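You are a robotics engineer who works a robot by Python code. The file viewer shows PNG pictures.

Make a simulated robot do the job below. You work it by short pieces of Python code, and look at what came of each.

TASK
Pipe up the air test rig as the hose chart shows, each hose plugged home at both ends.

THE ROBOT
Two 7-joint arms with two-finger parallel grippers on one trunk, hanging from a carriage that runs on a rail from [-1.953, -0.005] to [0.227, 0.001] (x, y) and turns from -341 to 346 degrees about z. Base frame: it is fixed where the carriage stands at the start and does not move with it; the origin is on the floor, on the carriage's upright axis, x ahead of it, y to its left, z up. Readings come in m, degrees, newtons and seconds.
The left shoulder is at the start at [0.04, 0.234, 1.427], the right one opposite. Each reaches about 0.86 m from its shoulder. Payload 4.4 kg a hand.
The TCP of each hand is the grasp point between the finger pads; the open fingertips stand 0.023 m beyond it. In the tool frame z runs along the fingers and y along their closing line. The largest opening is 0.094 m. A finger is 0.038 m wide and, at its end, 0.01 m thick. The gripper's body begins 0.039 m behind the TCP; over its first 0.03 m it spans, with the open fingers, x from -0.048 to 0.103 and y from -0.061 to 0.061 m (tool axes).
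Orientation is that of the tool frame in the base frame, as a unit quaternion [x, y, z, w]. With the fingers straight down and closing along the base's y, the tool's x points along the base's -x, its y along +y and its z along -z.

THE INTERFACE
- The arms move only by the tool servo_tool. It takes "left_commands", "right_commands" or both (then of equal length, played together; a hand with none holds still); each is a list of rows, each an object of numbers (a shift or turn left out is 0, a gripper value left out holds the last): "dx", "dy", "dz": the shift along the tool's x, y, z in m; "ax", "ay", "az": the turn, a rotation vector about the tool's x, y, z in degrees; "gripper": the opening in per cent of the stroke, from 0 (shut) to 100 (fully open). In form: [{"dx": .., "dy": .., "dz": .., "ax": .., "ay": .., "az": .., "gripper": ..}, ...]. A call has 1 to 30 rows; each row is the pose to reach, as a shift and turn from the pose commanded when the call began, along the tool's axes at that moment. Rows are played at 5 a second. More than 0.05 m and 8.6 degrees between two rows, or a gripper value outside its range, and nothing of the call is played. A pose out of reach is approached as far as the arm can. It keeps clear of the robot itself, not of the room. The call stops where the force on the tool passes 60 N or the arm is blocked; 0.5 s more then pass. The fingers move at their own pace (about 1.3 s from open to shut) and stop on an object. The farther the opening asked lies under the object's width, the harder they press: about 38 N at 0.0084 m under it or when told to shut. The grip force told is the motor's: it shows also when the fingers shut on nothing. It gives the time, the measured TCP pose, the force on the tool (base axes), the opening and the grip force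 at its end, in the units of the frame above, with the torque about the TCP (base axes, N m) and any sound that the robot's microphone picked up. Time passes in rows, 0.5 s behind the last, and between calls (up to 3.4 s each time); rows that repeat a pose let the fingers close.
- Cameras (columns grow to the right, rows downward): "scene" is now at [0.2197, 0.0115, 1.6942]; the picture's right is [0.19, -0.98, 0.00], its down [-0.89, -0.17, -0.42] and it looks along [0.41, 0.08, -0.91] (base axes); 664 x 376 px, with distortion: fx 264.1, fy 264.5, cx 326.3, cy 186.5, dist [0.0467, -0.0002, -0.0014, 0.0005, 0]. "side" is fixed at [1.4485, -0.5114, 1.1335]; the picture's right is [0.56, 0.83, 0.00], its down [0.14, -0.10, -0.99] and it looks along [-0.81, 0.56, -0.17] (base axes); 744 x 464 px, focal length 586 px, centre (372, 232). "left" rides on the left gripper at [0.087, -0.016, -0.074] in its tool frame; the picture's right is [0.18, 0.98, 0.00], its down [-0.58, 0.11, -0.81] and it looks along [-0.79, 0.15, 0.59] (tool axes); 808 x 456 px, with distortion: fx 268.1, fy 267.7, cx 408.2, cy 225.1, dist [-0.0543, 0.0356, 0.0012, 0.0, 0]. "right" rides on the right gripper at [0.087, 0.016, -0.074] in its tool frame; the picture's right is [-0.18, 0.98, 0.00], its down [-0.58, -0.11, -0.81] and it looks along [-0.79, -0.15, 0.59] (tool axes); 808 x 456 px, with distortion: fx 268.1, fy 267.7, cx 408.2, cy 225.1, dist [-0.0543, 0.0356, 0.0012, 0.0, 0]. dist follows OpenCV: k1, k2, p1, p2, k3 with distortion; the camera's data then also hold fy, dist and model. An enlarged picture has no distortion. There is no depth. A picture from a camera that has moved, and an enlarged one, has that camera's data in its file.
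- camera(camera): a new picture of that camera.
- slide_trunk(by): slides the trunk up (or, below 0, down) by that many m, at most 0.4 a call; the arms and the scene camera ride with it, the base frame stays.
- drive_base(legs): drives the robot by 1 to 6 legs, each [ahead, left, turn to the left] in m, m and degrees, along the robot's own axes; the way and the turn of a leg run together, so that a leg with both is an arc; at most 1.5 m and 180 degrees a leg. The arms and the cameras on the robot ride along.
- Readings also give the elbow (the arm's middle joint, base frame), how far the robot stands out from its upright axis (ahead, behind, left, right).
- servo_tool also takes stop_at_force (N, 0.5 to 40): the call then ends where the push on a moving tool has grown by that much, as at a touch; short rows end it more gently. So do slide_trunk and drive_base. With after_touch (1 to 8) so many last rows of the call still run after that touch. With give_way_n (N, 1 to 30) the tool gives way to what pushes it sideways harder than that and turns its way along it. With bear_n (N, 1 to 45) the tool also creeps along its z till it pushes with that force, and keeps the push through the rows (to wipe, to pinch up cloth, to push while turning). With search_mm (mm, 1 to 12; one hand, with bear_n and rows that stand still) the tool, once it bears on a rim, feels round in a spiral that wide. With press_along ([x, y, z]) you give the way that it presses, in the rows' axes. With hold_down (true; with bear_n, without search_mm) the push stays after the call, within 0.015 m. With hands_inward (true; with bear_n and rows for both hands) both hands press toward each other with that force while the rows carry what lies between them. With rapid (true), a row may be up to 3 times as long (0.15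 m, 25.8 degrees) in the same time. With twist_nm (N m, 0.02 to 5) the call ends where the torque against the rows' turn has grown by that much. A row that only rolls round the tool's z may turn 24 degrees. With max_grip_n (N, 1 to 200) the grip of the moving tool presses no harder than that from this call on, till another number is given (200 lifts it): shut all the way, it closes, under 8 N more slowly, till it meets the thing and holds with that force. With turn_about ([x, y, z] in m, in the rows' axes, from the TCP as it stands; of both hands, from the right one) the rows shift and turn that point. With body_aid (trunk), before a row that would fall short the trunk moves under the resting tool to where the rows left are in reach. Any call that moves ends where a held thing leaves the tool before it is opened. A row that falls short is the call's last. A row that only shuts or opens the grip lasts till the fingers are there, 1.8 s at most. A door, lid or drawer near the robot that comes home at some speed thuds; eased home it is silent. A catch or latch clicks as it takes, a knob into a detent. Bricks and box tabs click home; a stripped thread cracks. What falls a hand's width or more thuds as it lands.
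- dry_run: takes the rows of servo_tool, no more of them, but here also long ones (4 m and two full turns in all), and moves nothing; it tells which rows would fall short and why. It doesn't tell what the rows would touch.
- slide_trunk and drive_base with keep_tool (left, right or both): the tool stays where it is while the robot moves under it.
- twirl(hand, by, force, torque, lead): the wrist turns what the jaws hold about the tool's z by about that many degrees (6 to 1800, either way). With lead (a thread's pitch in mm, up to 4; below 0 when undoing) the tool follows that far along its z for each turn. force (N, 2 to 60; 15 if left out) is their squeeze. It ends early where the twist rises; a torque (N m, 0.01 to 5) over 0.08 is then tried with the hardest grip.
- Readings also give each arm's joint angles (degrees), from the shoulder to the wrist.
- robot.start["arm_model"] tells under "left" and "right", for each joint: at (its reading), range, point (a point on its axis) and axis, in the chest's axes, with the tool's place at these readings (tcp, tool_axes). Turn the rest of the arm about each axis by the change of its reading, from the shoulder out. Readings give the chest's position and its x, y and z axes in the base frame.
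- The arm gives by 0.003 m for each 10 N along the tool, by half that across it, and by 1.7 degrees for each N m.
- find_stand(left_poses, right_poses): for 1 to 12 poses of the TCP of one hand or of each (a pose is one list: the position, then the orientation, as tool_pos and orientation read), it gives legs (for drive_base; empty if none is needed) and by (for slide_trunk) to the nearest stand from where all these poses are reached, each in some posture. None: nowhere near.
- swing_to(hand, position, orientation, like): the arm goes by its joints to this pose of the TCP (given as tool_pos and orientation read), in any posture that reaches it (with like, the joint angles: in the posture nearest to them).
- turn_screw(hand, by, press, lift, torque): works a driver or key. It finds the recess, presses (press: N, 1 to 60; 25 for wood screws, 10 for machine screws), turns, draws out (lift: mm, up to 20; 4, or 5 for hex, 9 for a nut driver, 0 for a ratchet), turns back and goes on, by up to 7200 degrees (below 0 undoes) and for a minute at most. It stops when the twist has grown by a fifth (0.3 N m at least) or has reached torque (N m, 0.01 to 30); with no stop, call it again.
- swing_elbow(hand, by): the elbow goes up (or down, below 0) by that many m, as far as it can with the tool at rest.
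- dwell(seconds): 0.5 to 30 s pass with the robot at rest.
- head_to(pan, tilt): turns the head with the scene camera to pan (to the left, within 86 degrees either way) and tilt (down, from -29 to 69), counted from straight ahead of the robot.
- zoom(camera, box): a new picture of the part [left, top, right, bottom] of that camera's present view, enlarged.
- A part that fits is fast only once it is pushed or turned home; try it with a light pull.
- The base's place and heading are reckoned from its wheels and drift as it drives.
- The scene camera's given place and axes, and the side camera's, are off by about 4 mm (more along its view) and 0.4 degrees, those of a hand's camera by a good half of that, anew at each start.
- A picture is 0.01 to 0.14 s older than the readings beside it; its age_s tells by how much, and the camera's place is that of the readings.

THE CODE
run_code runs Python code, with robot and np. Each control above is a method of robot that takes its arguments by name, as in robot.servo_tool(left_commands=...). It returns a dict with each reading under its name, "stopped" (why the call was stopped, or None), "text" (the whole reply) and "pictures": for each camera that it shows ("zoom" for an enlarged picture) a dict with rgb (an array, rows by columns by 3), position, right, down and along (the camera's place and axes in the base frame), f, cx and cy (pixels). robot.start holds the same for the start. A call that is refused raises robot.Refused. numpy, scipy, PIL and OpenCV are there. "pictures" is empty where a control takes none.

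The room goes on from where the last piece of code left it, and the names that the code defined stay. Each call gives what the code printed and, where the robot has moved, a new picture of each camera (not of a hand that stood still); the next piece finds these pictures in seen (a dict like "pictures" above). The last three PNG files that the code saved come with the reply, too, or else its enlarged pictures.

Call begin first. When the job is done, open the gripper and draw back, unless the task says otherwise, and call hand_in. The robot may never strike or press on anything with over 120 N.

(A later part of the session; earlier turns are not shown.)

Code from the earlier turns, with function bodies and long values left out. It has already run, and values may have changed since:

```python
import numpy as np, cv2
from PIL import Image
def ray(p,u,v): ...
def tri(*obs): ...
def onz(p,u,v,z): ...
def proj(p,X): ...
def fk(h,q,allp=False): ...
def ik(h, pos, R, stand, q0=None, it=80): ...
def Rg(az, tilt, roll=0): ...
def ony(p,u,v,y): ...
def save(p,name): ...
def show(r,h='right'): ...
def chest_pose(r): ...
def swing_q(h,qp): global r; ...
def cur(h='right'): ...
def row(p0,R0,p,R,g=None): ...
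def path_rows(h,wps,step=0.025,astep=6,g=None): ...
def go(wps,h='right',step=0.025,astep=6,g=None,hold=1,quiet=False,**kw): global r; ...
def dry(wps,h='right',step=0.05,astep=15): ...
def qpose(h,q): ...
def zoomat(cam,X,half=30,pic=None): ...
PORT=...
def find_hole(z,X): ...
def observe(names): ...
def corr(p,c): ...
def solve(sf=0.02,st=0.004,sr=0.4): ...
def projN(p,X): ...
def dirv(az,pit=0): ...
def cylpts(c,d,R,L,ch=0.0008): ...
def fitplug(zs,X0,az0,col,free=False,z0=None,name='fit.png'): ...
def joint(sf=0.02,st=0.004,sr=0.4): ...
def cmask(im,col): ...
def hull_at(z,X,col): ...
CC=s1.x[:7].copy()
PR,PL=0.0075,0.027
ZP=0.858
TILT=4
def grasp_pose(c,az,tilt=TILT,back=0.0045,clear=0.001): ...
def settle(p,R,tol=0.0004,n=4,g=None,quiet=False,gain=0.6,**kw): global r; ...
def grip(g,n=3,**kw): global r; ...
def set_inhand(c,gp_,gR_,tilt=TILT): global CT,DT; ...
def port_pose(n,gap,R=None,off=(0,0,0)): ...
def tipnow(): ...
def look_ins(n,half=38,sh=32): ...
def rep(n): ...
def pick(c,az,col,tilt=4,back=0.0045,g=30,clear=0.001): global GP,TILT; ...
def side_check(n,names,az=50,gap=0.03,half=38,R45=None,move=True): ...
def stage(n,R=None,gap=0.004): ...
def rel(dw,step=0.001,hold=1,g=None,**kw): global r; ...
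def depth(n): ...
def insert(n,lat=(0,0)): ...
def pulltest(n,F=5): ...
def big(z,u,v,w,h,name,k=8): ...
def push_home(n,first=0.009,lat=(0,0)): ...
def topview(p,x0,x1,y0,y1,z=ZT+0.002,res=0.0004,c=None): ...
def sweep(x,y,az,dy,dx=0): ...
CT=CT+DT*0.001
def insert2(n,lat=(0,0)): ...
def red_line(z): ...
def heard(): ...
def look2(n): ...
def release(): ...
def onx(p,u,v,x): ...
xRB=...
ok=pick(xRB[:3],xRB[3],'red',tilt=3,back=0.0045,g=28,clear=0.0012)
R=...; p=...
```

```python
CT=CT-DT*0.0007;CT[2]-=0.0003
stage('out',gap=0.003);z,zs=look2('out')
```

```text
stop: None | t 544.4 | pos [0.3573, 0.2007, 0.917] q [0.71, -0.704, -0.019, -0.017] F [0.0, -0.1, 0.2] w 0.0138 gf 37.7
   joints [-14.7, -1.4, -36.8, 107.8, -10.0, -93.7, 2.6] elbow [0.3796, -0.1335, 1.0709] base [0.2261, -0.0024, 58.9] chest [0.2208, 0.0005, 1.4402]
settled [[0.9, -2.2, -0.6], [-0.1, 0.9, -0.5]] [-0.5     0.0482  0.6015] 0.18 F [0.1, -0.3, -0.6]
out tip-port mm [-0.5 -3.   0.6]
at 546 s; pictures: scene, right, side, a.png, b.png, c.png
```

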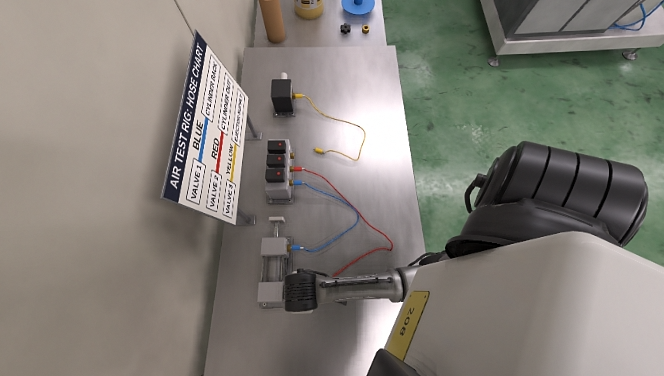

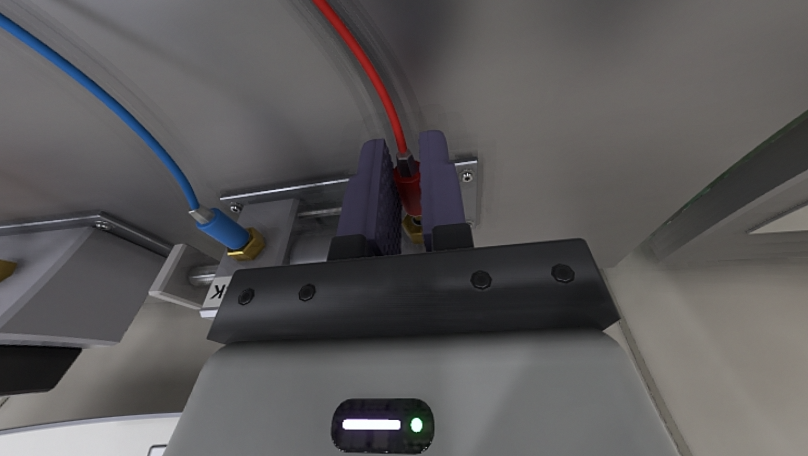

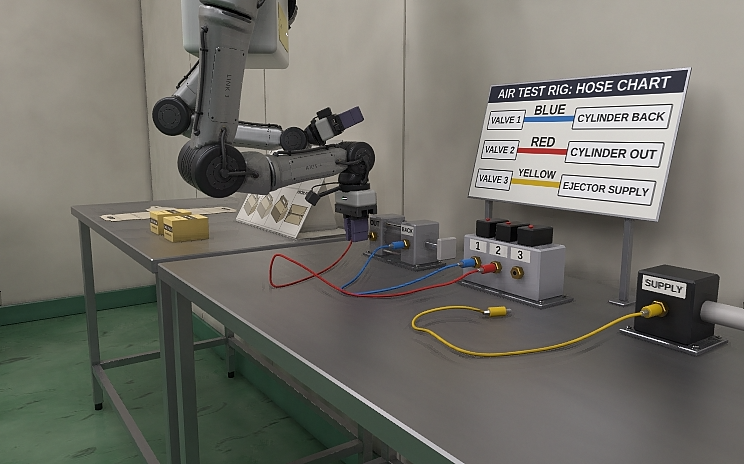

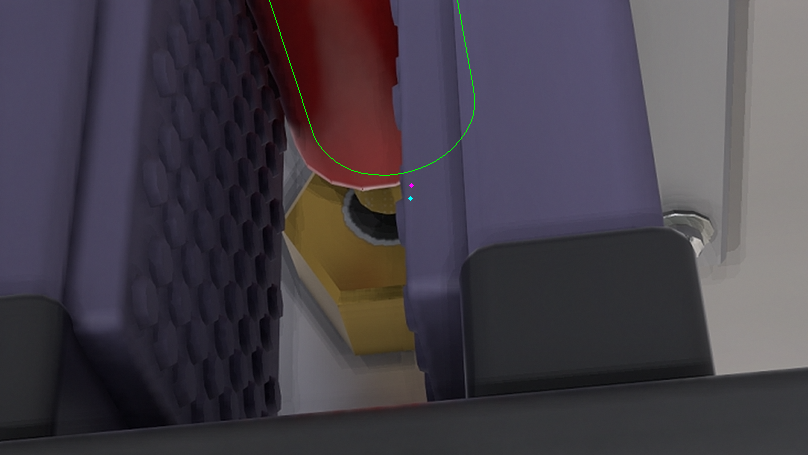

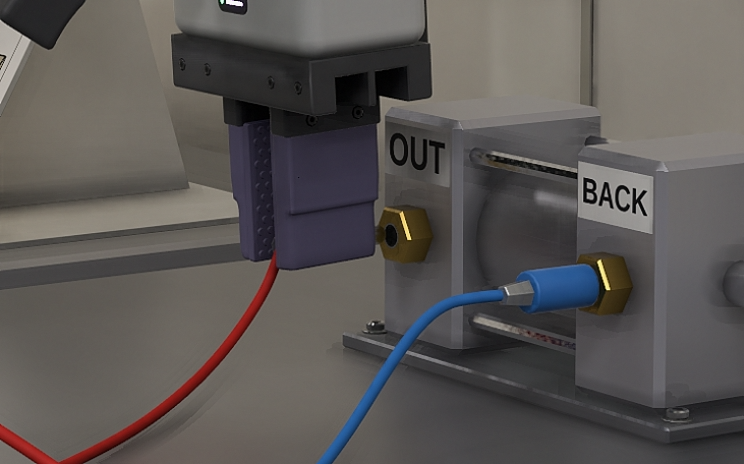

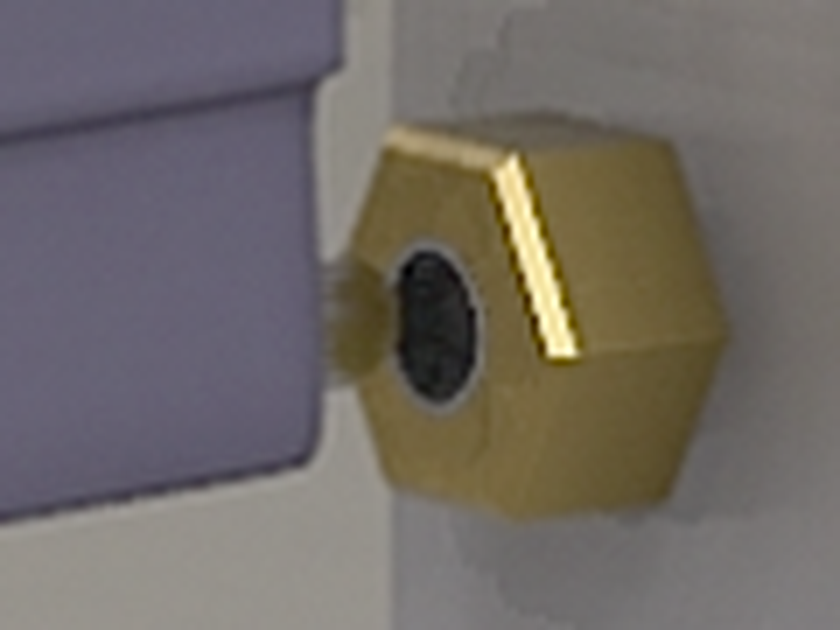

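```python
snap=insert2('out',(0.0005,-0.0004));print('snap',snap)
if snap:print('held',pulltest('out'))
z,zs=look_ins('out')
```

```text
stop False F [0.45, -0.15, -0.4] M [0.0, -0.02, 0.0] w 0.0138 [] out tip-port mm [ 1.  -3.3  1. ]
  stop False F [2.05, -4.74, 1.44] M [-0.07, -0.01, -0.06] w 0.0138 [] out tip-port mm [ 0.1  4.2 -0.3]
  stop False F [1.73, -15.35, 2.5] M [-0.16, -0.02, -0.03] w 0.0138 [] out tip-port mm [ 0.5  7.6 -2. ]
  stop False F [1.55, -11.9, 2.93] M [-0.12, -0.01, -0.01] w 0.0138 ['heard: snap'] out tip-port mm [ 0.2 11.6 -0.3]
snap True
  stop False F [1.66, -1.59, -2.93] M [-0.12, -0.04, -0.03] w 0.0138 [] out tip-port mm [ 0.2 11.7 -0.1]
  stop False F [0.29, 2.85, -4.45] M [-0.11, 0.0, -0.02] w 0.0138 [] out tip-port mm [ 0.2 11.6 -0.1]
  stop False F [1.03, 3.56, -2.14] M [0.01, 0.02, 0.0] w 0.0138 [] out tip-port mm [ 0.2 11.6 -0.2]
  stop False F [0.5, 4.82, 0.15] M [0.07, 0.01, -0.03] w 0.0138 [] out tip-port mm [ 0.2 11.7 -0.1]
  stop False F [-0.8, 7.86, -2.99] M [0.03, 0.0, 0.03] w 0.0138 [] out tip-port mm [ 0.3 11.7 -0.1]
  stop False F [0.69, 3.84, -1.31] M [0.02, 0.02, -0.02] w 0.0138 [] out tip-port mm [ 0.2 11.6 -0.1]
held True
at 563 s; pictures: scene, right, side, a.png, b.png
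```

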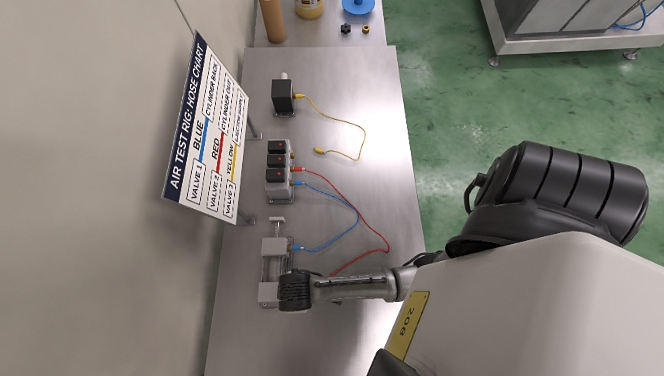

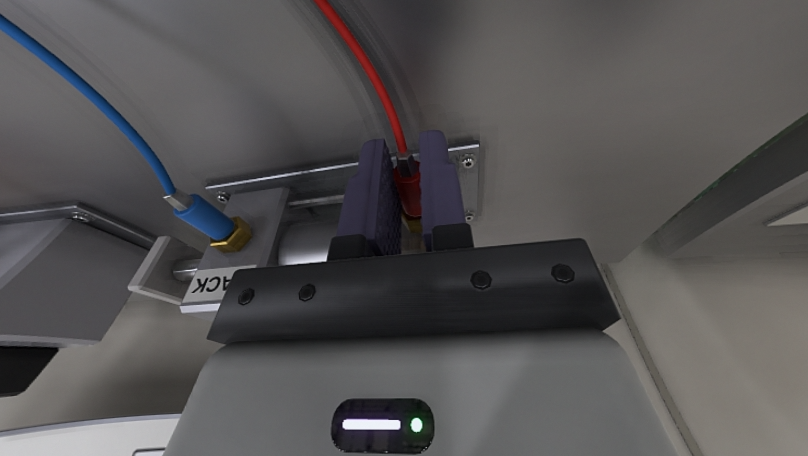

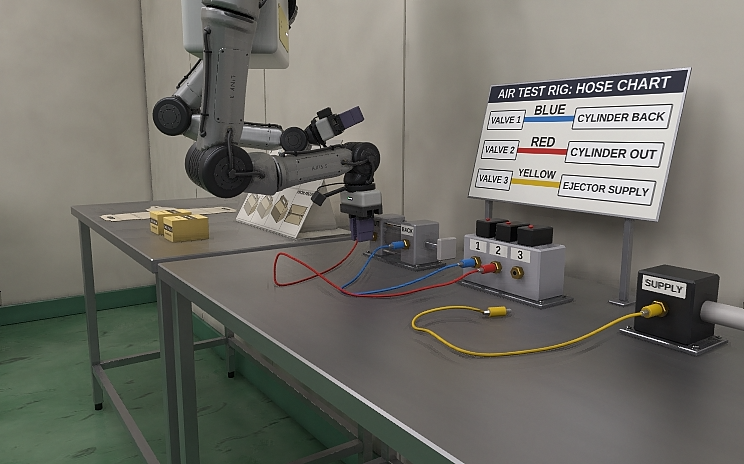

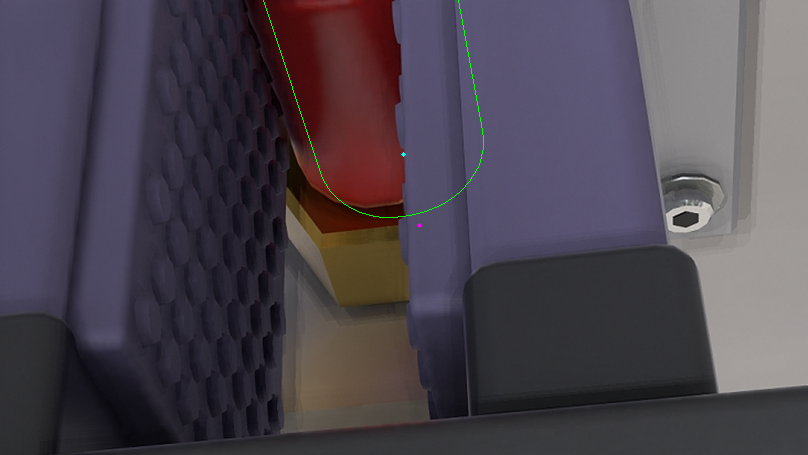

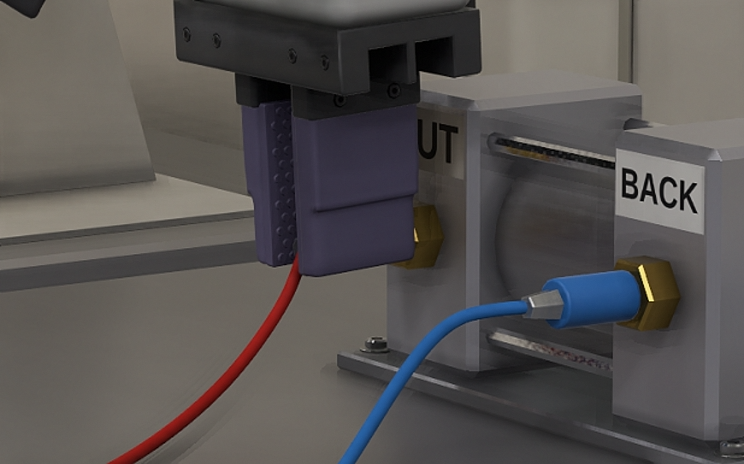

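```python
release()
SC=robot.zoom(camera='scene',box=[270,80,450,260])['pictures']['zoom']
m=cv2.morphologyEx(cmask(SC['rgb'],'yellow'),cv2.MORPH_OPEN,np.ones((6,6)));n,lab,st,cen=cv2.connectedComponentsWithStats(m)
cands=[onz(SC,*c_,ZP) for c_ in cen[1:]];print(cands)
cYB=min(cands,key=lambda c:np.linalg.norm(c[:2]-[.82,.14]))+np.array([.002,.001,0])
W=[([.42,.15,1.0],Rg(90,0)),([.65,.13,1.0],Rg(85,0)),(cYB+[0,.0,.08],Rg(72,-5))]
dry(W);go(W,step=0.025,hold=3,g=30)
zY=zoomat('right',cYB,70)
xYB=fitplug([zY],cYB,72,'yellow',z0=ZP,name='a.png')
zs=zoomat('side',PORT['out']+[.05,-.01,0],38);save(zs,'c.png')
```

```text
stop: None | t 565.0 | pos [0.3576, 0.2159, 0.917] q [0.707, -0.707, -0.021, -0.02] F [0.0, 0.0, 0.0] w 0.027 gf 0.0
   joints [-13.2, -2.7, -36.5, 106.0, -10.1, -93.5, 2.9] elbow [0.3763, -0.1198, 1.072] base [0.2261, -0.0024, 58.9] chest [0.2211, 0.001, 1.4395]
stop: None | t 566.8 | pos [0.3592, 0.1948, 0.9635] q [0.707, -0.706, -0.019, -0.017] F [-0.8, -0.6, 0.2] w 0.027 gf 0.0
   joints [-15.5, -1.8, -37.5, 115.9, -11.1, -101.4, 2.1] elbow [0.3743, -0.1349, 1.0722] base [0.2261, -0.0024, 58.9] chest [0.221, 0.001, 1.4395]
[array([1.0699, 0.2279, 0.858 ]), array([0.8265, 0.1516, 0.858 ])]
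every row is in reach
stop: None | t 571.9 | pos [0.8278, 0.1502, 0.938] q [-0.587, 0.809, -0.025, -0.032] F [-1.7, 0.1, -0.3] w 0.0287 gf 0.0
   joints [10.6, 23.7, 3.4, 80.6, 20.8, -97.7, -20.3] elbow [0.6221, -0.0871, 1.1084] base [0.2261, -0.0024, 58.9] chest [0.2211, 0.001, 1.4394]
yellow [ 0.8281  0.1548  0.858  66.7211 -0.0636] rms mm 0.35
at 572 s; pictures: scene, right, side, a.png, c.png
```

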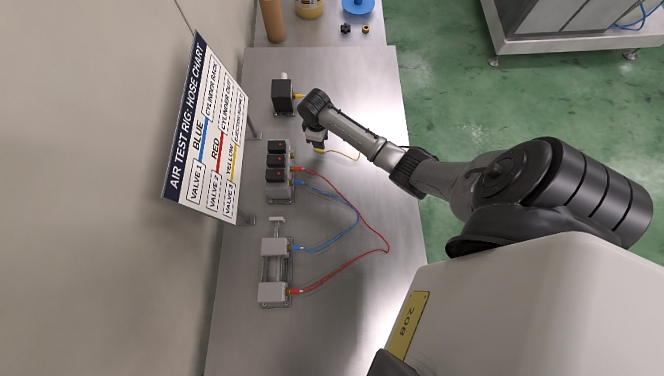

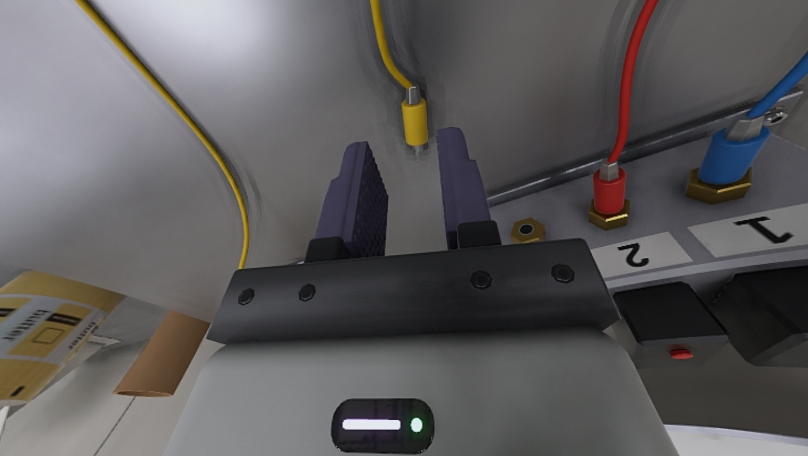

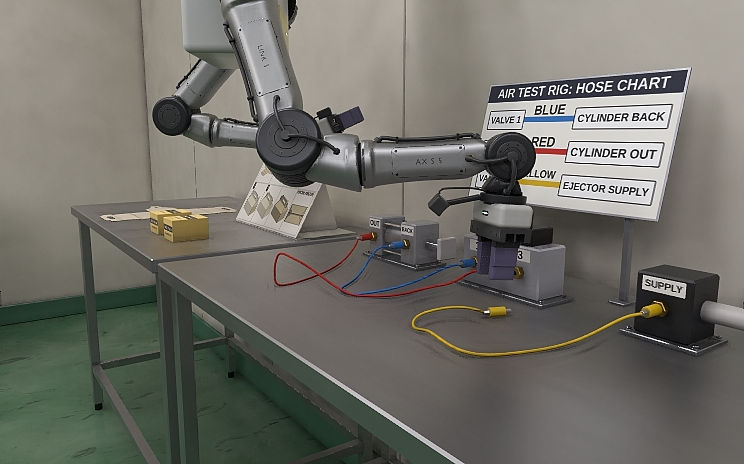

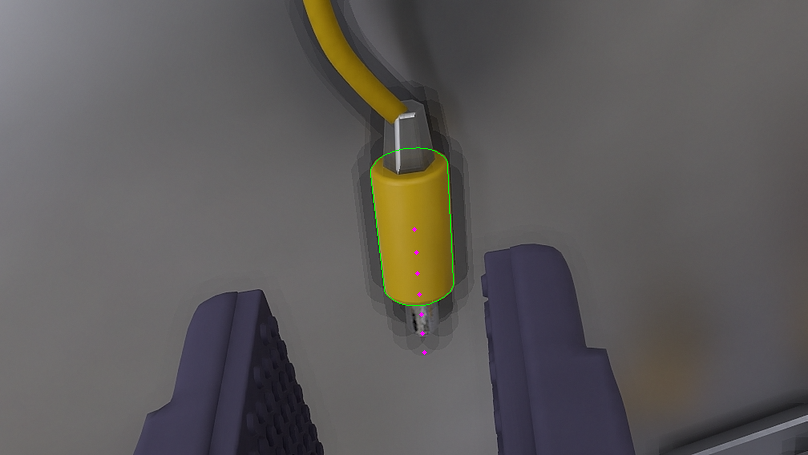

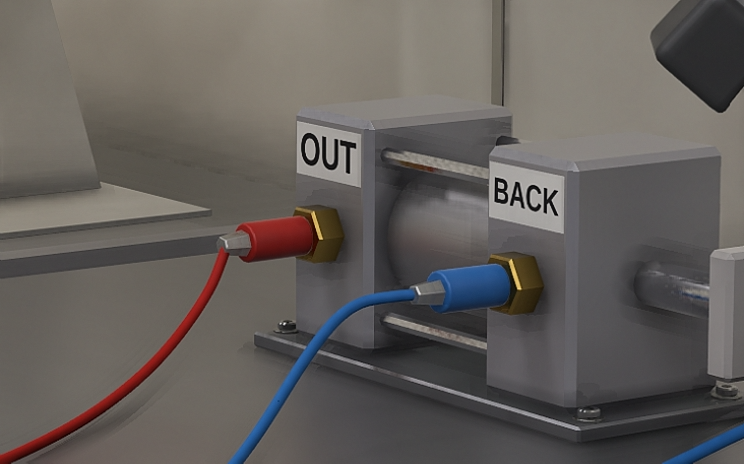

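```python
r=robot.swing_elbow(hand='right',by=0.10);show(r)
ok=pick(xYB[:3],xYB[3],'yellow',tilt=5,back=0.0062,g=30)
print(ok)
if ok:
    p,R=cur()
    go([(p+[0,0,.045],R)],step=0.008)
    go([port_pose('v3',0.04)],step=0.01,astep=4);print(heard())
    stage('v3',gap=0.004);z,zs=look2('v3')
```

```text
stop: None | t 573.6 | pos [0.8275, 0.1517, 0.9379] q [-0.587, 0.808, -0.025, -0.035] F [0.7, -0.3, 0.0] w 0.0287 gf 0.1
   joints [21.4, 49.5, -40.5, 80.5, 54.3, -78.7, 4.2] elbow [0.7325, -0.1263, 1.2093] base [0.226, -0.0024, 58.9] chest [0.2209, 0.001, 1.4394]
stop: None | t 575.1 | pos [0.8232, 0.1431, 0.8962] q [-0.549, 0.834, 0.025, 0.037] F [-0.1, -0.9, 0.0] w 0.0287 gf 0.1
   joints [14.3, 48.7, -37.6, 79.9, 50.4, -64.1, 8.8] elbow [0.7153, -0.1501, 1.1906] base [0.2261, -0.0024, 58.9] chest [0.2211, 0.0011, 1.4394]
yellow [ 0.8306  0.1576  0.858  66.4968 -0.1933] rms mm 0.66
stop: None | t 577.1 | pos [0.8208, 0.1431, 0.8769] q [-0.549, 0.834, 0.025, 0.037] F [0.9, -0.4, 0.3] w 0.0287 gf 0.1
   joints [14.7, 46.6, -38.2, 75.8, 49.7, -62.0, 7.0] elbow [0.71, -0.1435, 1.1842] base [0.2261, -0.0024, 58.9] chest [0.2211, 0.001, 1.4394]
settled [[-3.2, -0.6, 1.9], [-1.7, 1.8, -0.2]] [ 2.1167 -0.7975  0.7316] 0.31 F [0.2, -0.4, -0.1]
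stop: None | t 580.4 | pos [0.8257, 0.1431, 0.8757] q [-0.547, 0.836, 0.022, 0.036] F [0.8, -0.1, -0.2] w 0.0135 gf 37.3
   joints [15.0, 46.4, -38.3, 75.0, 49.6, -62.0, 6.8] elbow [0.7104, -0.1407, 1.1831] base [0.2261, -0.0024, 58.9] chest [0.2211, 0.001, 1.4394]
in hand [-0.0119  0.      0.0191] [-0.9962  0.      0.0872]
True
stop: None | t 582.0 | pos [0.8252, 0.1432, 0.9209] q [-0.547, 0.836, 0.022, 0.036] F [0.1, 0.8, 0.5] w 0.0135 gf 38.1
   joints [14.9, 51.2, -37.9, 83.5, 51.5, -66.2, 10.8] elbow [0.725, -0.1567, 1.2057] base [0.2261, -0.0024, 58.9] chest [0.2206, 0.0011, 1.4409]
stop: None | t 583.7 | pos [0.7877, 0.1623, 0.9178] q [0.708, -0.705, -0.028, -0.031] F [-0.3, 0.1, 0.2] w 0.0135 gf 38.3
   joints [17.1, 50.6, -43.4, 86.6, 51.9, -66.1, -7.2] elbow [0.7283, -0.1467, 1.2063] base [0.2261, -0.0024, 58.9] chest [0.2205, 0.0012, 1.4409]
[]
stop: None | t 586.5 | pos [0.7891, 0.1973, 0.9182] q [-0.704, 0.709, 0.028, 0.03] F [-0.7, -0.2, -0.1] w 0.0135 gf 38.2
   joints [21.5, 46.4, -44.1, 82.3, 51.1, -68.5, -7.8] elbow [0.7221, -0.1139, 1.1951] base [0.2261, -0.0024, 58.9] chest [0.2205, 0.0011, 1.4409]
settled [[0.5, -0.6, -0.6], [0.4, -0.4, -0.4]] [ 0.4456 -0.3573 -0.3559] 0.37 F [0.9, 0.3, -1.1]
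v3 tip-port mm [ 0.3 -4.3 -0.2]
at 588 s; pictures: scene, right, side, a.png, b.png, c.png
```

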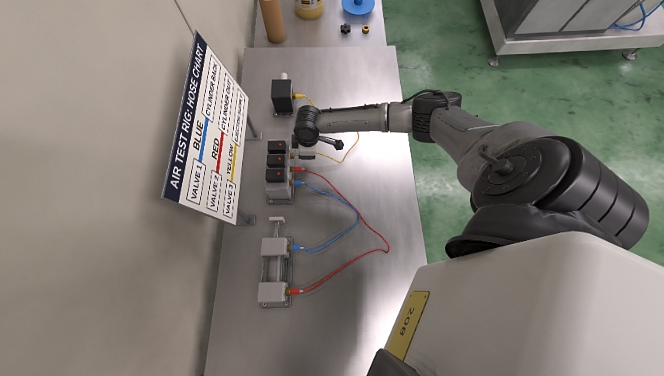

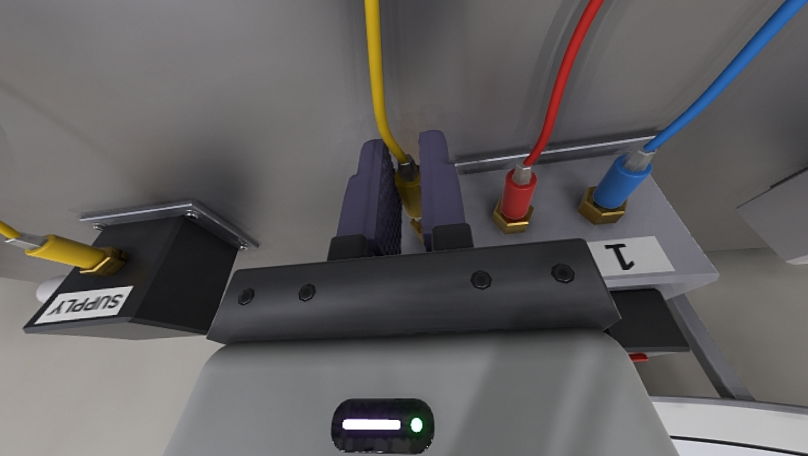

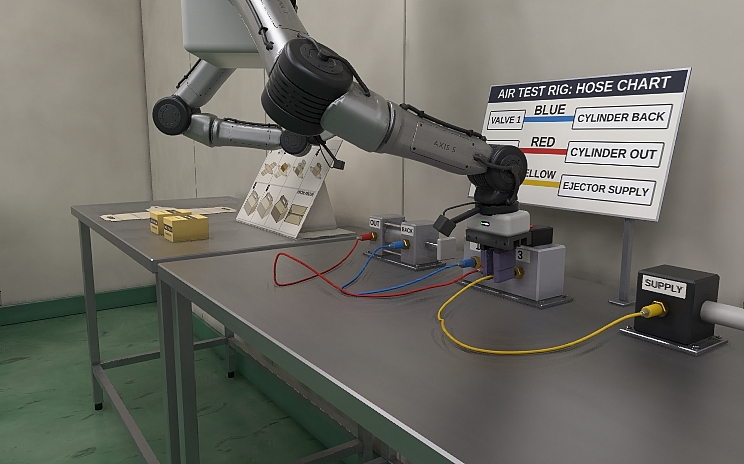

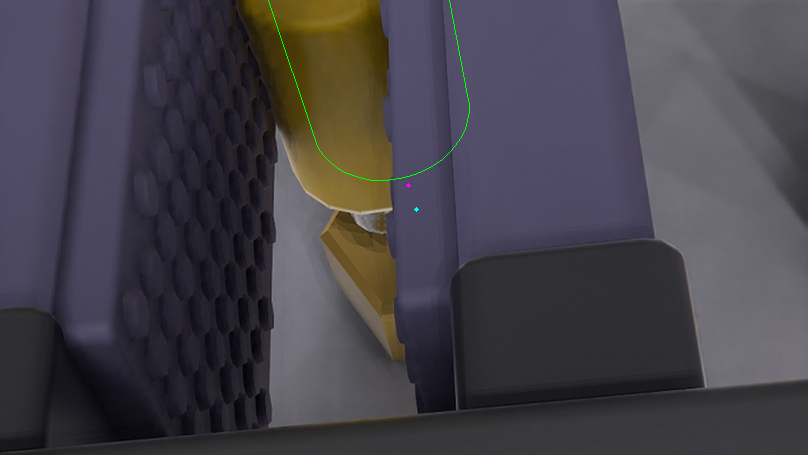

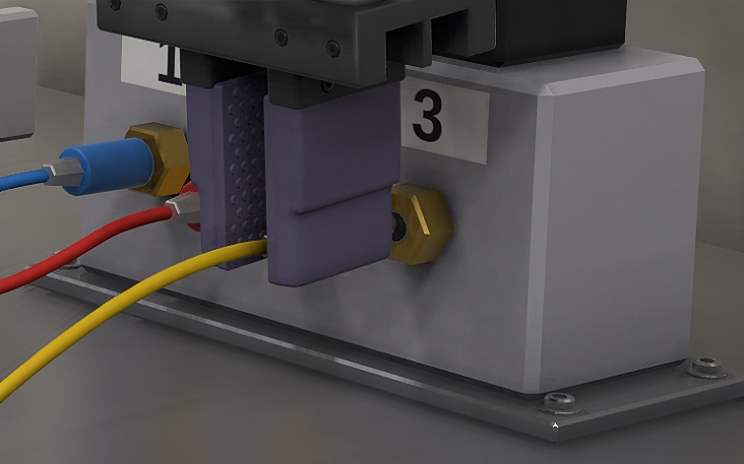

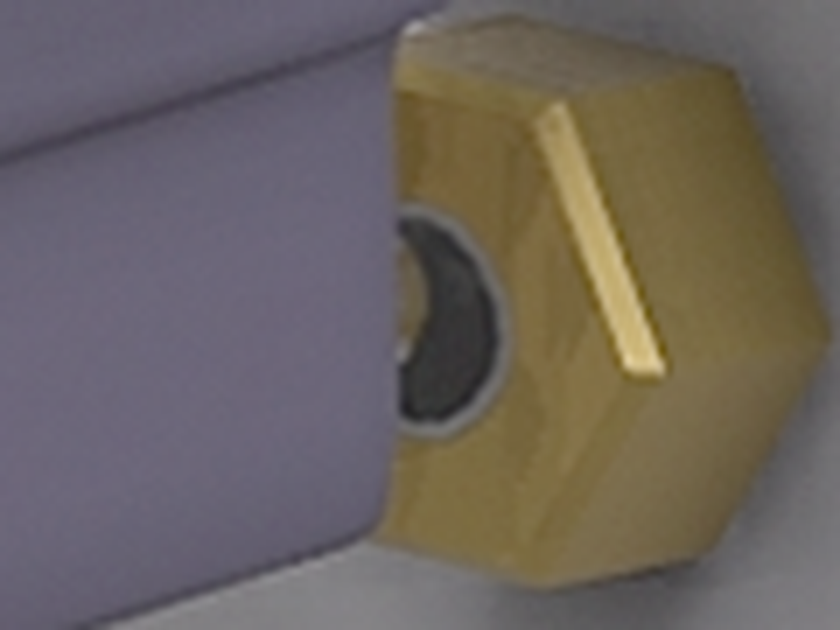

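```python
go([port_pose('v3',0.035)],step=0.008)
R45=Rg(50,TILT);p45,_=port_pose('v3',0.04,R45,off=(0.015,0,0))
go([(p45,R45)],step=0.008,astep=4,hold=3)
zs=side_check('v3',['v3'],move=False)
z=zoomat('right',tipnow(),45);q=corr(z,CC)
im=np.ascontiguousarray(np.asarray(z['rgb']).astype(np.uint8));p,R=cur()
cv2.polylines(im,[cv2.convexHull(projN(q,cylpts(p+R@CT,R@DT,PR,PL)).astype(np.float32)).round().astype(np.int32)],True,(0,255,0),1);Image.fromarray(im).save('a.png')
```

```text
stop: None | t 589.0 | pos [0.788, 0.1673, 0.9192] q [0.707, -0.706, -0.029, -0.03] F [-0.3, 0.2, -0.4] w 0.0135 gf 37.6
   joints [17.7, 50.1, -43.2, 86.3, 51.9, -66.7, -7.3] elbow [0.7271, -0.1439, 1.2033] base [0.2261, -0.0024, 58.9] chest [0.2205, 0.0012, 1.4409]
stop: None | t 591.9 | pos [0.7792, 0.1691, 0.9199] q [-0.421, 0.906, 0.021, 0.041] F [-0.3, 0.3, -0.1] w 0.0135 gf 38.2
   joints [13.0, 45.7, -35.3, 88.5, 43.4, -71.9, 32.8] elbow [0.7075, -0.148, 1.1816] base [0.2261, -0.0024, 58.9] chest [0.2206, 0.0011, 1.4409]
v3 ((385.1065979003906, 250.9976348876953), (27.79176902770996, 36.39464569091797), 164.27064514160156) [405.1139 229.9522]
offset px [-20.0073  21.0454] mm/px 0.2871310975172099 3577.2
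at 592 s; pictures: scene, right, side, b.png, c.png, a.png
```

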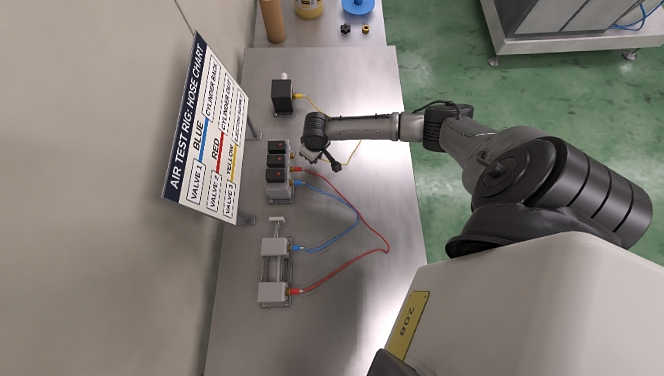

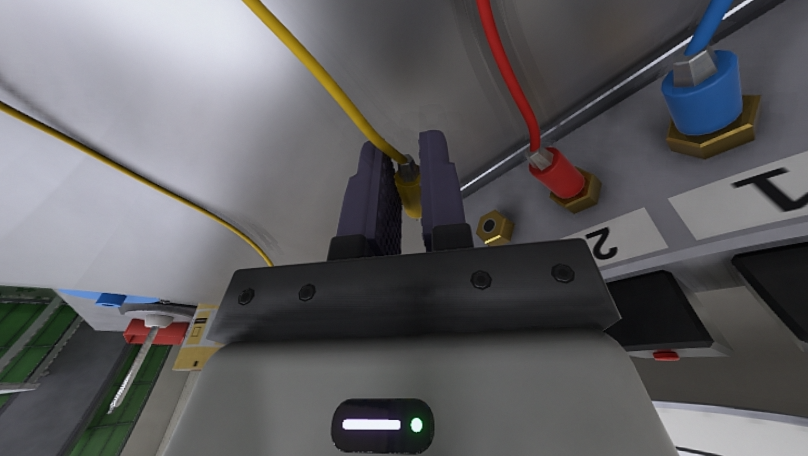

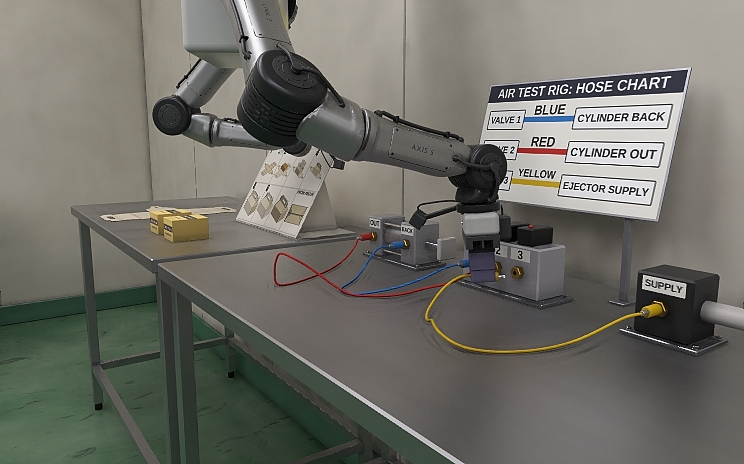

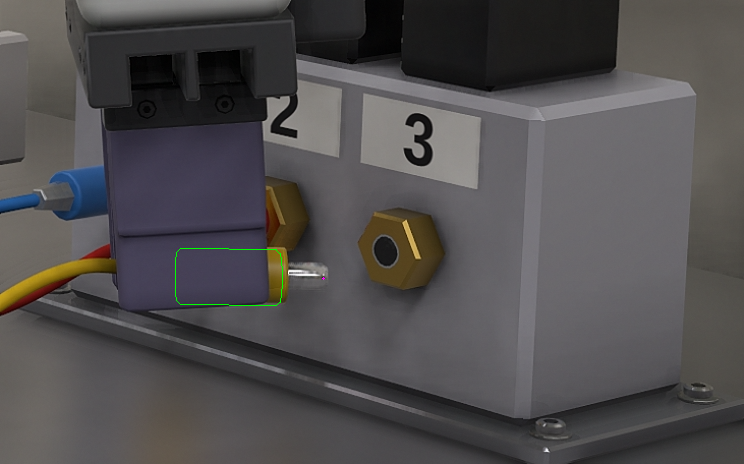

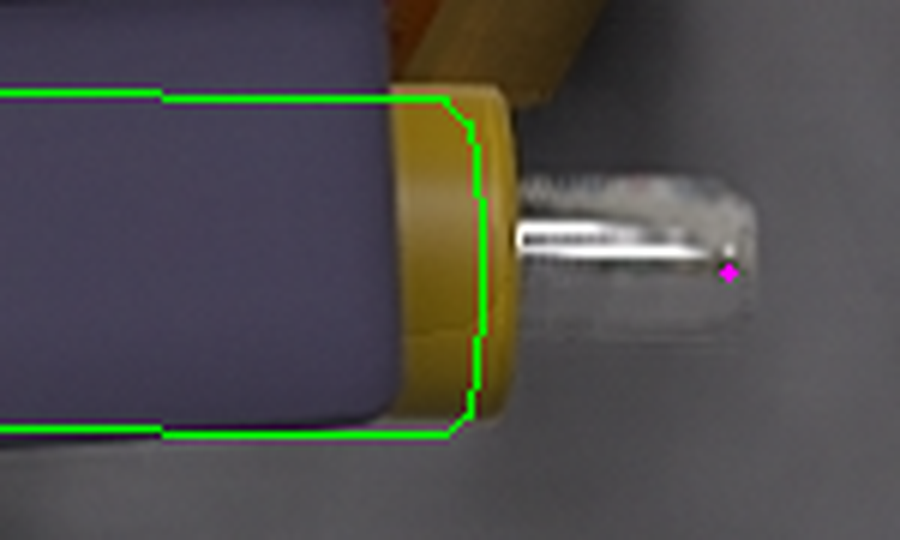

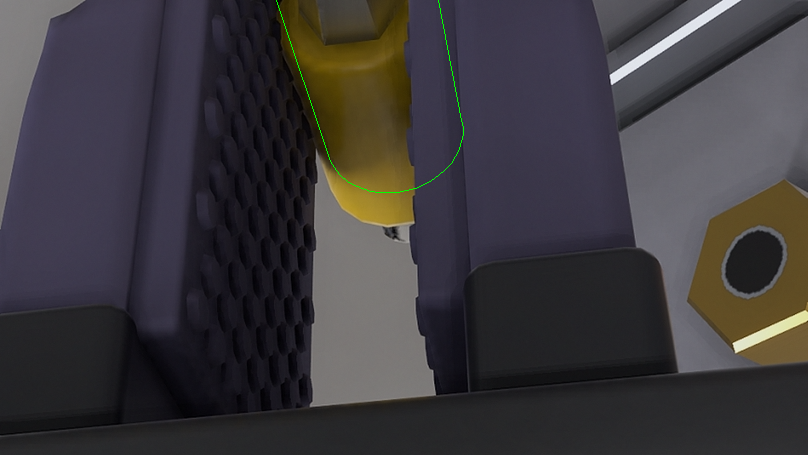

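```python
CT=CT+DT*0.001;CT[2]-=0.0012
PORT['v3'][0]-=0.0022
go([port_pose('v3',0.035)],step=0.008,astep=4)
stage('v3',gap=0.0035);z,zs=look2('v3')
```

```text
stop: None | t 594.5 | pos [0.7882, 0.1665, 0.9168] q [0.708, -0.705, -0.028, -0.028] F [0.1, -0.9, -0.5] w 0.0135 gf 37.9
   joints [17.6, 49.5, -43.0, 85.7, 51.7, -66.8, -7.8] elbow [0.7258, -0.1411, 1.198] base [0.2261, -0.0024, 58.9] chest [0.2206, 0.0012, 1.4409]
stop: None | t 597.3 | pos [0.787, 0.1968, 0.9179] q [0.708, -0.705, -0.031, -0.031] F [0.5, 0.1, 0.1] w 0.0135 gf 37.8
   joints [20.9, 46.1, -43.6, 82.7, 50.8, -68.3, -8.2] elbow [0.7208, -0.1188, 1.1923] base [0.2261, -0.0024, 58.9] chest [0.2205, 0.0012, 1.4409]
settled [[0.6, -0.7, 0.2], [0.7, 0.0, 0.0]] [0.7456 0.0382 0.0395] 0.24 F [0.4, 1.2, -0.1]
v3 tip-port mm [ 0.6 -3.5  0.1]
at 598 s; pictures: scene, right, side, a.png, b.png, c.png
```

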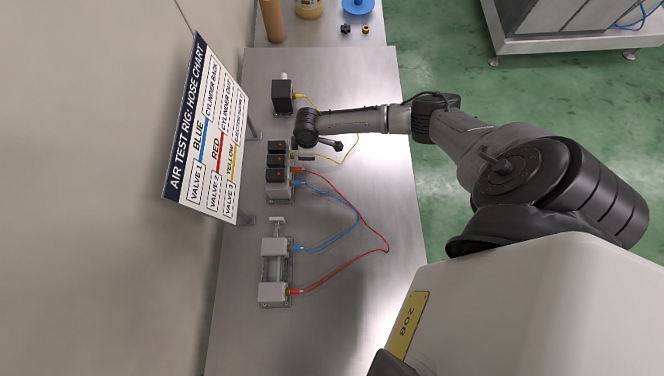

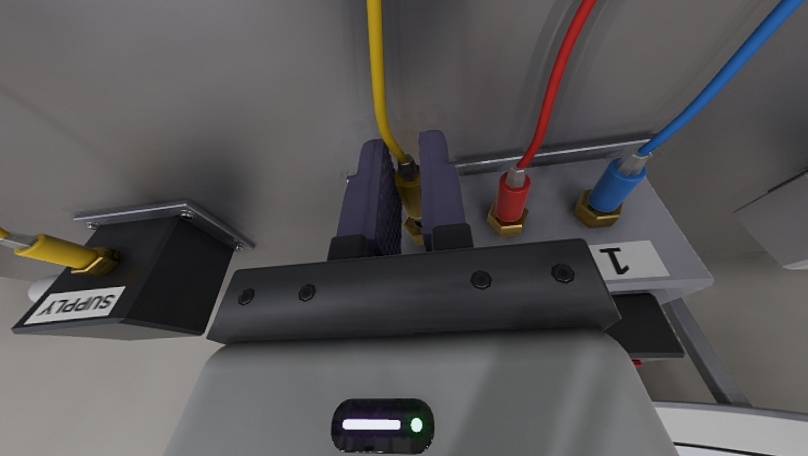

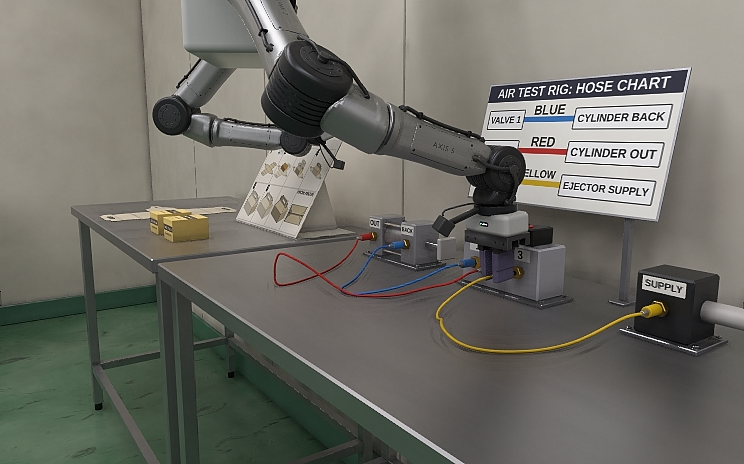

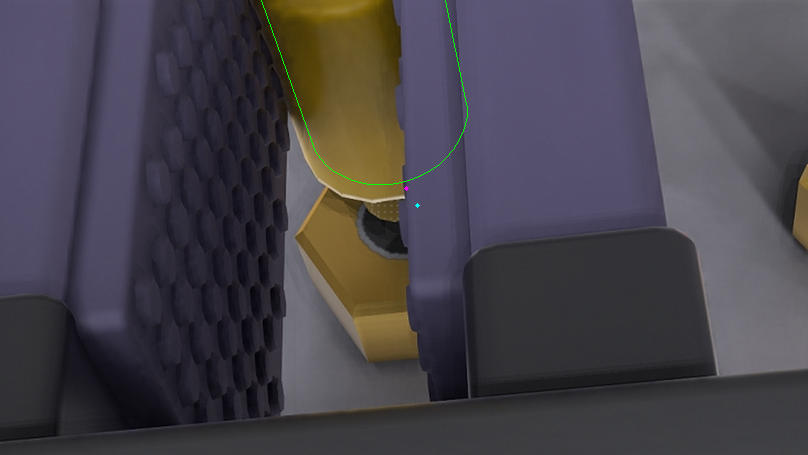

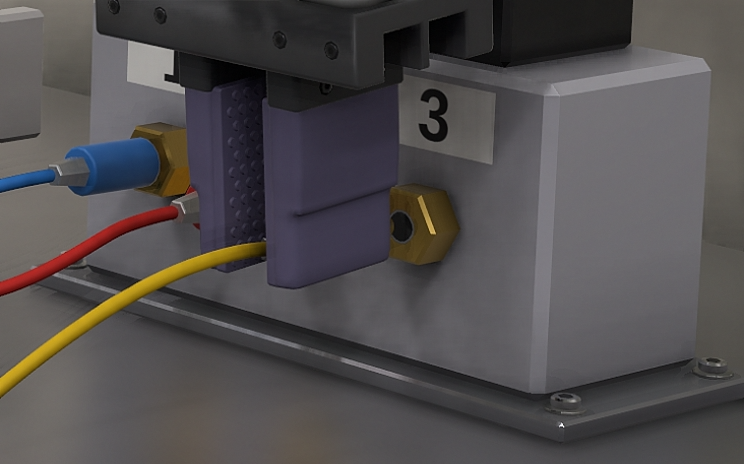

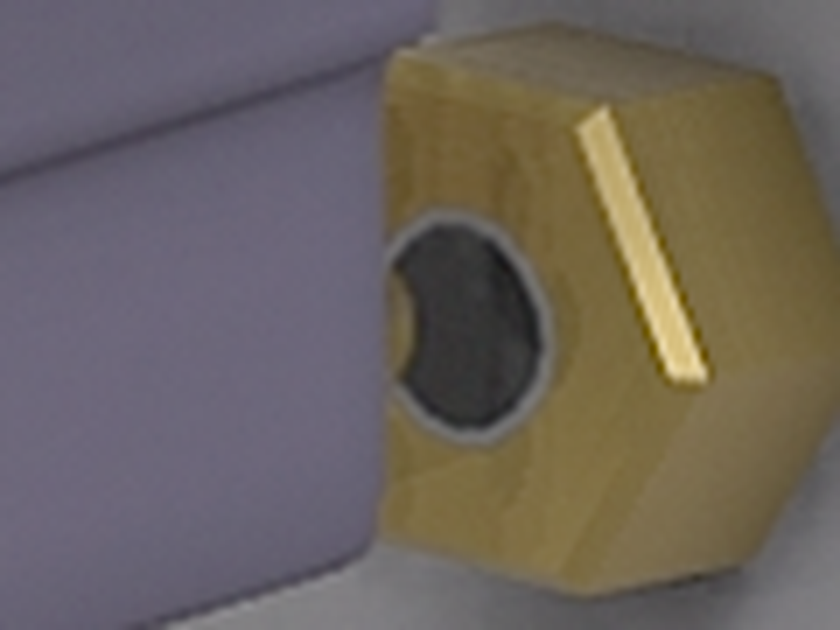

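```python
snap=insert2('v3');print('snap',snap)
if snap:print('held',pulltest('v3'))
z,zs=look_ins('v3')
```

```text
stop False F [1.76, -1.4, -2.1] M [-0.12, -0.01, -0.08] w 0.0135 [] v3 tip-port mm [-0.1  3.5 -0.9]
  stop False F [1.37, -10.49, 1.32] M [-0.14, -0.04, -0.03] w 0.0135 [] v3 tip-port mm [ 0.2  7.1 -1.2]
  stop False F [0.0, -13.0, 3.46] M [-0.08, -0.02, -0.01] w 0.0135 [] v3 tip-port mm [ 0.2  7.6 -1.4]
  stop False F [-1.0, -14.06, 2.8] M [-0.15, 0.06, 0.03] w 0.0135 [] v3 tip-port mm [ 0.   9.9 -1.2]
  stop False F [-1.91, -15.84, 3.34] M [-0.17, 0.04, 0.05] w 0.0135 [] v3 tip-port mm [-0.  10.2 -1.2]
  stop False F [0.32, -12.4, 1.8] M [-0.17, 0.03, -0.02] w 0.0135 ['heard: snap'] v3 tip-port mm [-0.4 14.3 -0.3]
snap True
  stop False F [1.82, -4.47, -1.58] M [-0.12, -0.05, -0.06] w 0.0135 [] v3 tip-port mm [-0.5 14.3 -0.2]
  stop False F [3.47, 2.69, -4.58] M [-0.12, -0.06, -0.07] w 0.0135 [] v3 tip-port mm [-0.5 14.3 -0.2]
  stop False F [3.93, 4.15, -4.88] M [-0.09, -0.07, -0.11] w 0.0135 [] v3 tip-port mm [-0.5 14.3 -0.2]
  stop False F [2.52, 4.75, -2.3] M [-0.06, -0.06, -0.06] w 0.0135 [] v3 tip-port mm [-0.3 13.7 -0.3]
  stop False F [1.75, 5.47, -0.7] M [0.05, 0.0, -0.03] w 0.0135 [] v3 tip-port mm [-0.3 13.6 -0.2]
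  stop False F [0.85, 2.88, 1.42] M [0.09, 0.0, -0.02] w 0.0135 [] v3 tip-port mm [-0.2 13.7 -0.2]
held True
at 619 s; pictures: scene, right, side, a.png, b.png
```

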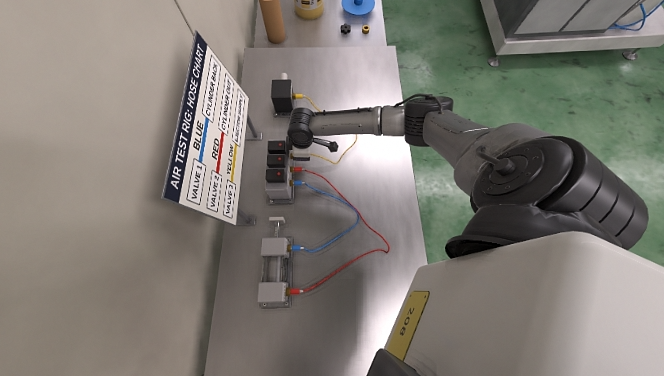

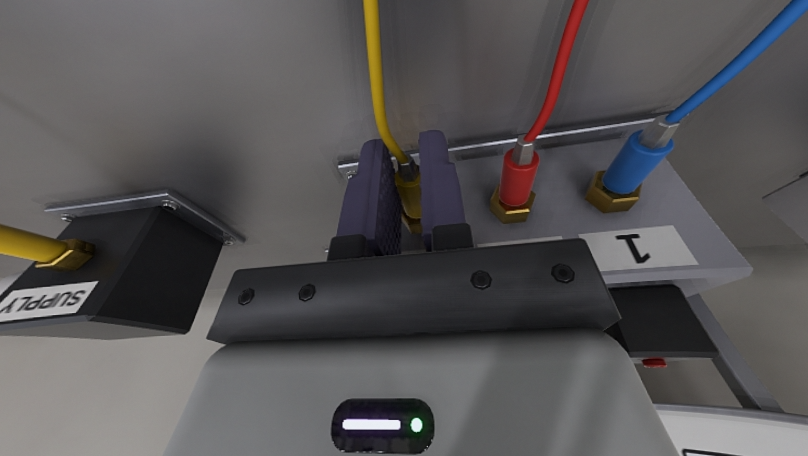

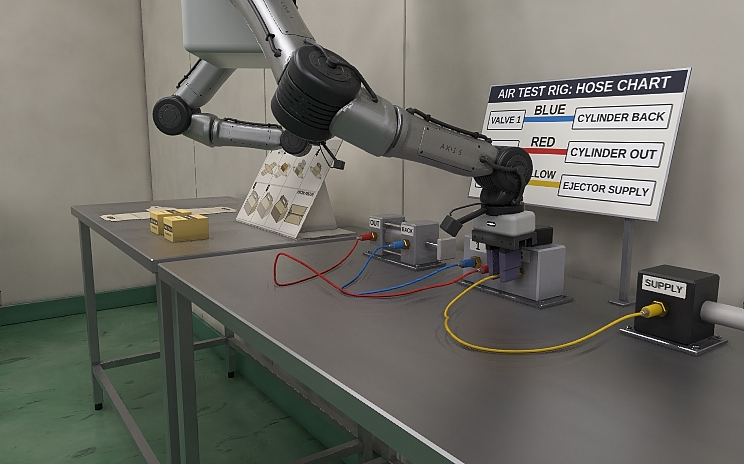

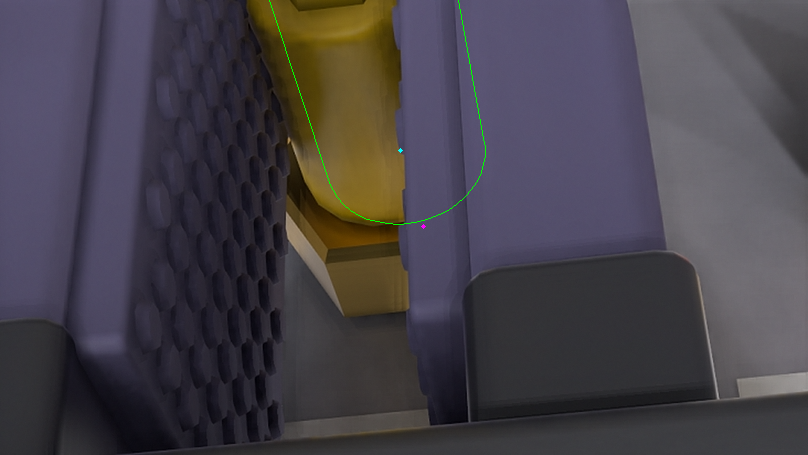

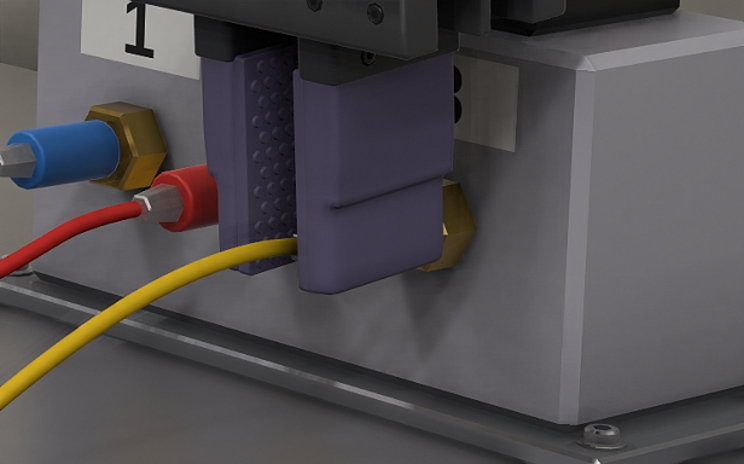

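```python
release()
p,R=cur()
go([(p+[0,-.04,.05],R),([.80,-.06,1.08],Rg(100,0))],step=0.02,g=100,hold=2)
r=robot.dwell(seconds=3)
sc=robot.camera(camera='scene')['pictures']['scene']
za=zoomat('scene',PORT['v2']+[0,-.02,0],31,sc)
zb=zoomat('scene',(PORT['out']+PORT['back'])/2+[0,-.02,0],34,sc)
zc=zoomat('scene',PORT['sup']+[0,-.02,0],31,sc)
Image.fromarray(np.vstack([np.asarray(z['rgb']).astype(np.uint8) for z in (za,zb,zc)])).save('a.png')
zs=zoomat('side',PORT['v2']+[0,-.01,0],38);save(zs,'b.png')
zs=robot.zoom(camera='side',box=[250,60,744,368])['pictures']['zoom'];save(zs,'c.png')
```

```text
stop: None | t 620.3 | pos [0.7877, 0.2135, 0.9163] q [-0.705, 0.708, 0.03, 0.028] F [-0.8, -0.7, 0.8] w 0.0267 gf 0.1
   joints [22.9, 43.9, -44.1, 80.0, 50.2, -69.3, -8.6] elbow [0.7171, -0.0995, 1.1853] base [0.2261, -0.0024, 58.9] chest [0.2211, 0.0006, 1.4415]
stop: None | t 622.1 | pos [0.787, 0.1899, 0.96] q [-0.705, 0.708, 0.03, 0.028] F [0.2, -0.4, 0.1] w 0.0267 gf 0.0
   joints [20.7, 50.3, -41.9, 90.2, 52.7, -72.9, -5.2] elbow [0.734, -0.1353, 1.2108] base [0.2261, -0.0024, 58.9] chest [0.2211, 0.0006, 1.4415]
stop: None | t 625.9 | pos [0.7998, -0.0581, 1.0807] q [0.767, -0.642, -0.002, -0.002] F [0.5, -0.2, 1.1] w 0.0942 gf 0.1
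   joints [-4.3, 103.3, -47.3, 119.3, 73.8, -38.5, -9.7] elbow [0.7704, -0.2595, 1.5019] base [0.2261, -0.0024, 58.9] chest [0.221, 0.0006, 1.441]
at 629 s; pictures: scene, right, side, a.png, b.png, c.png
```

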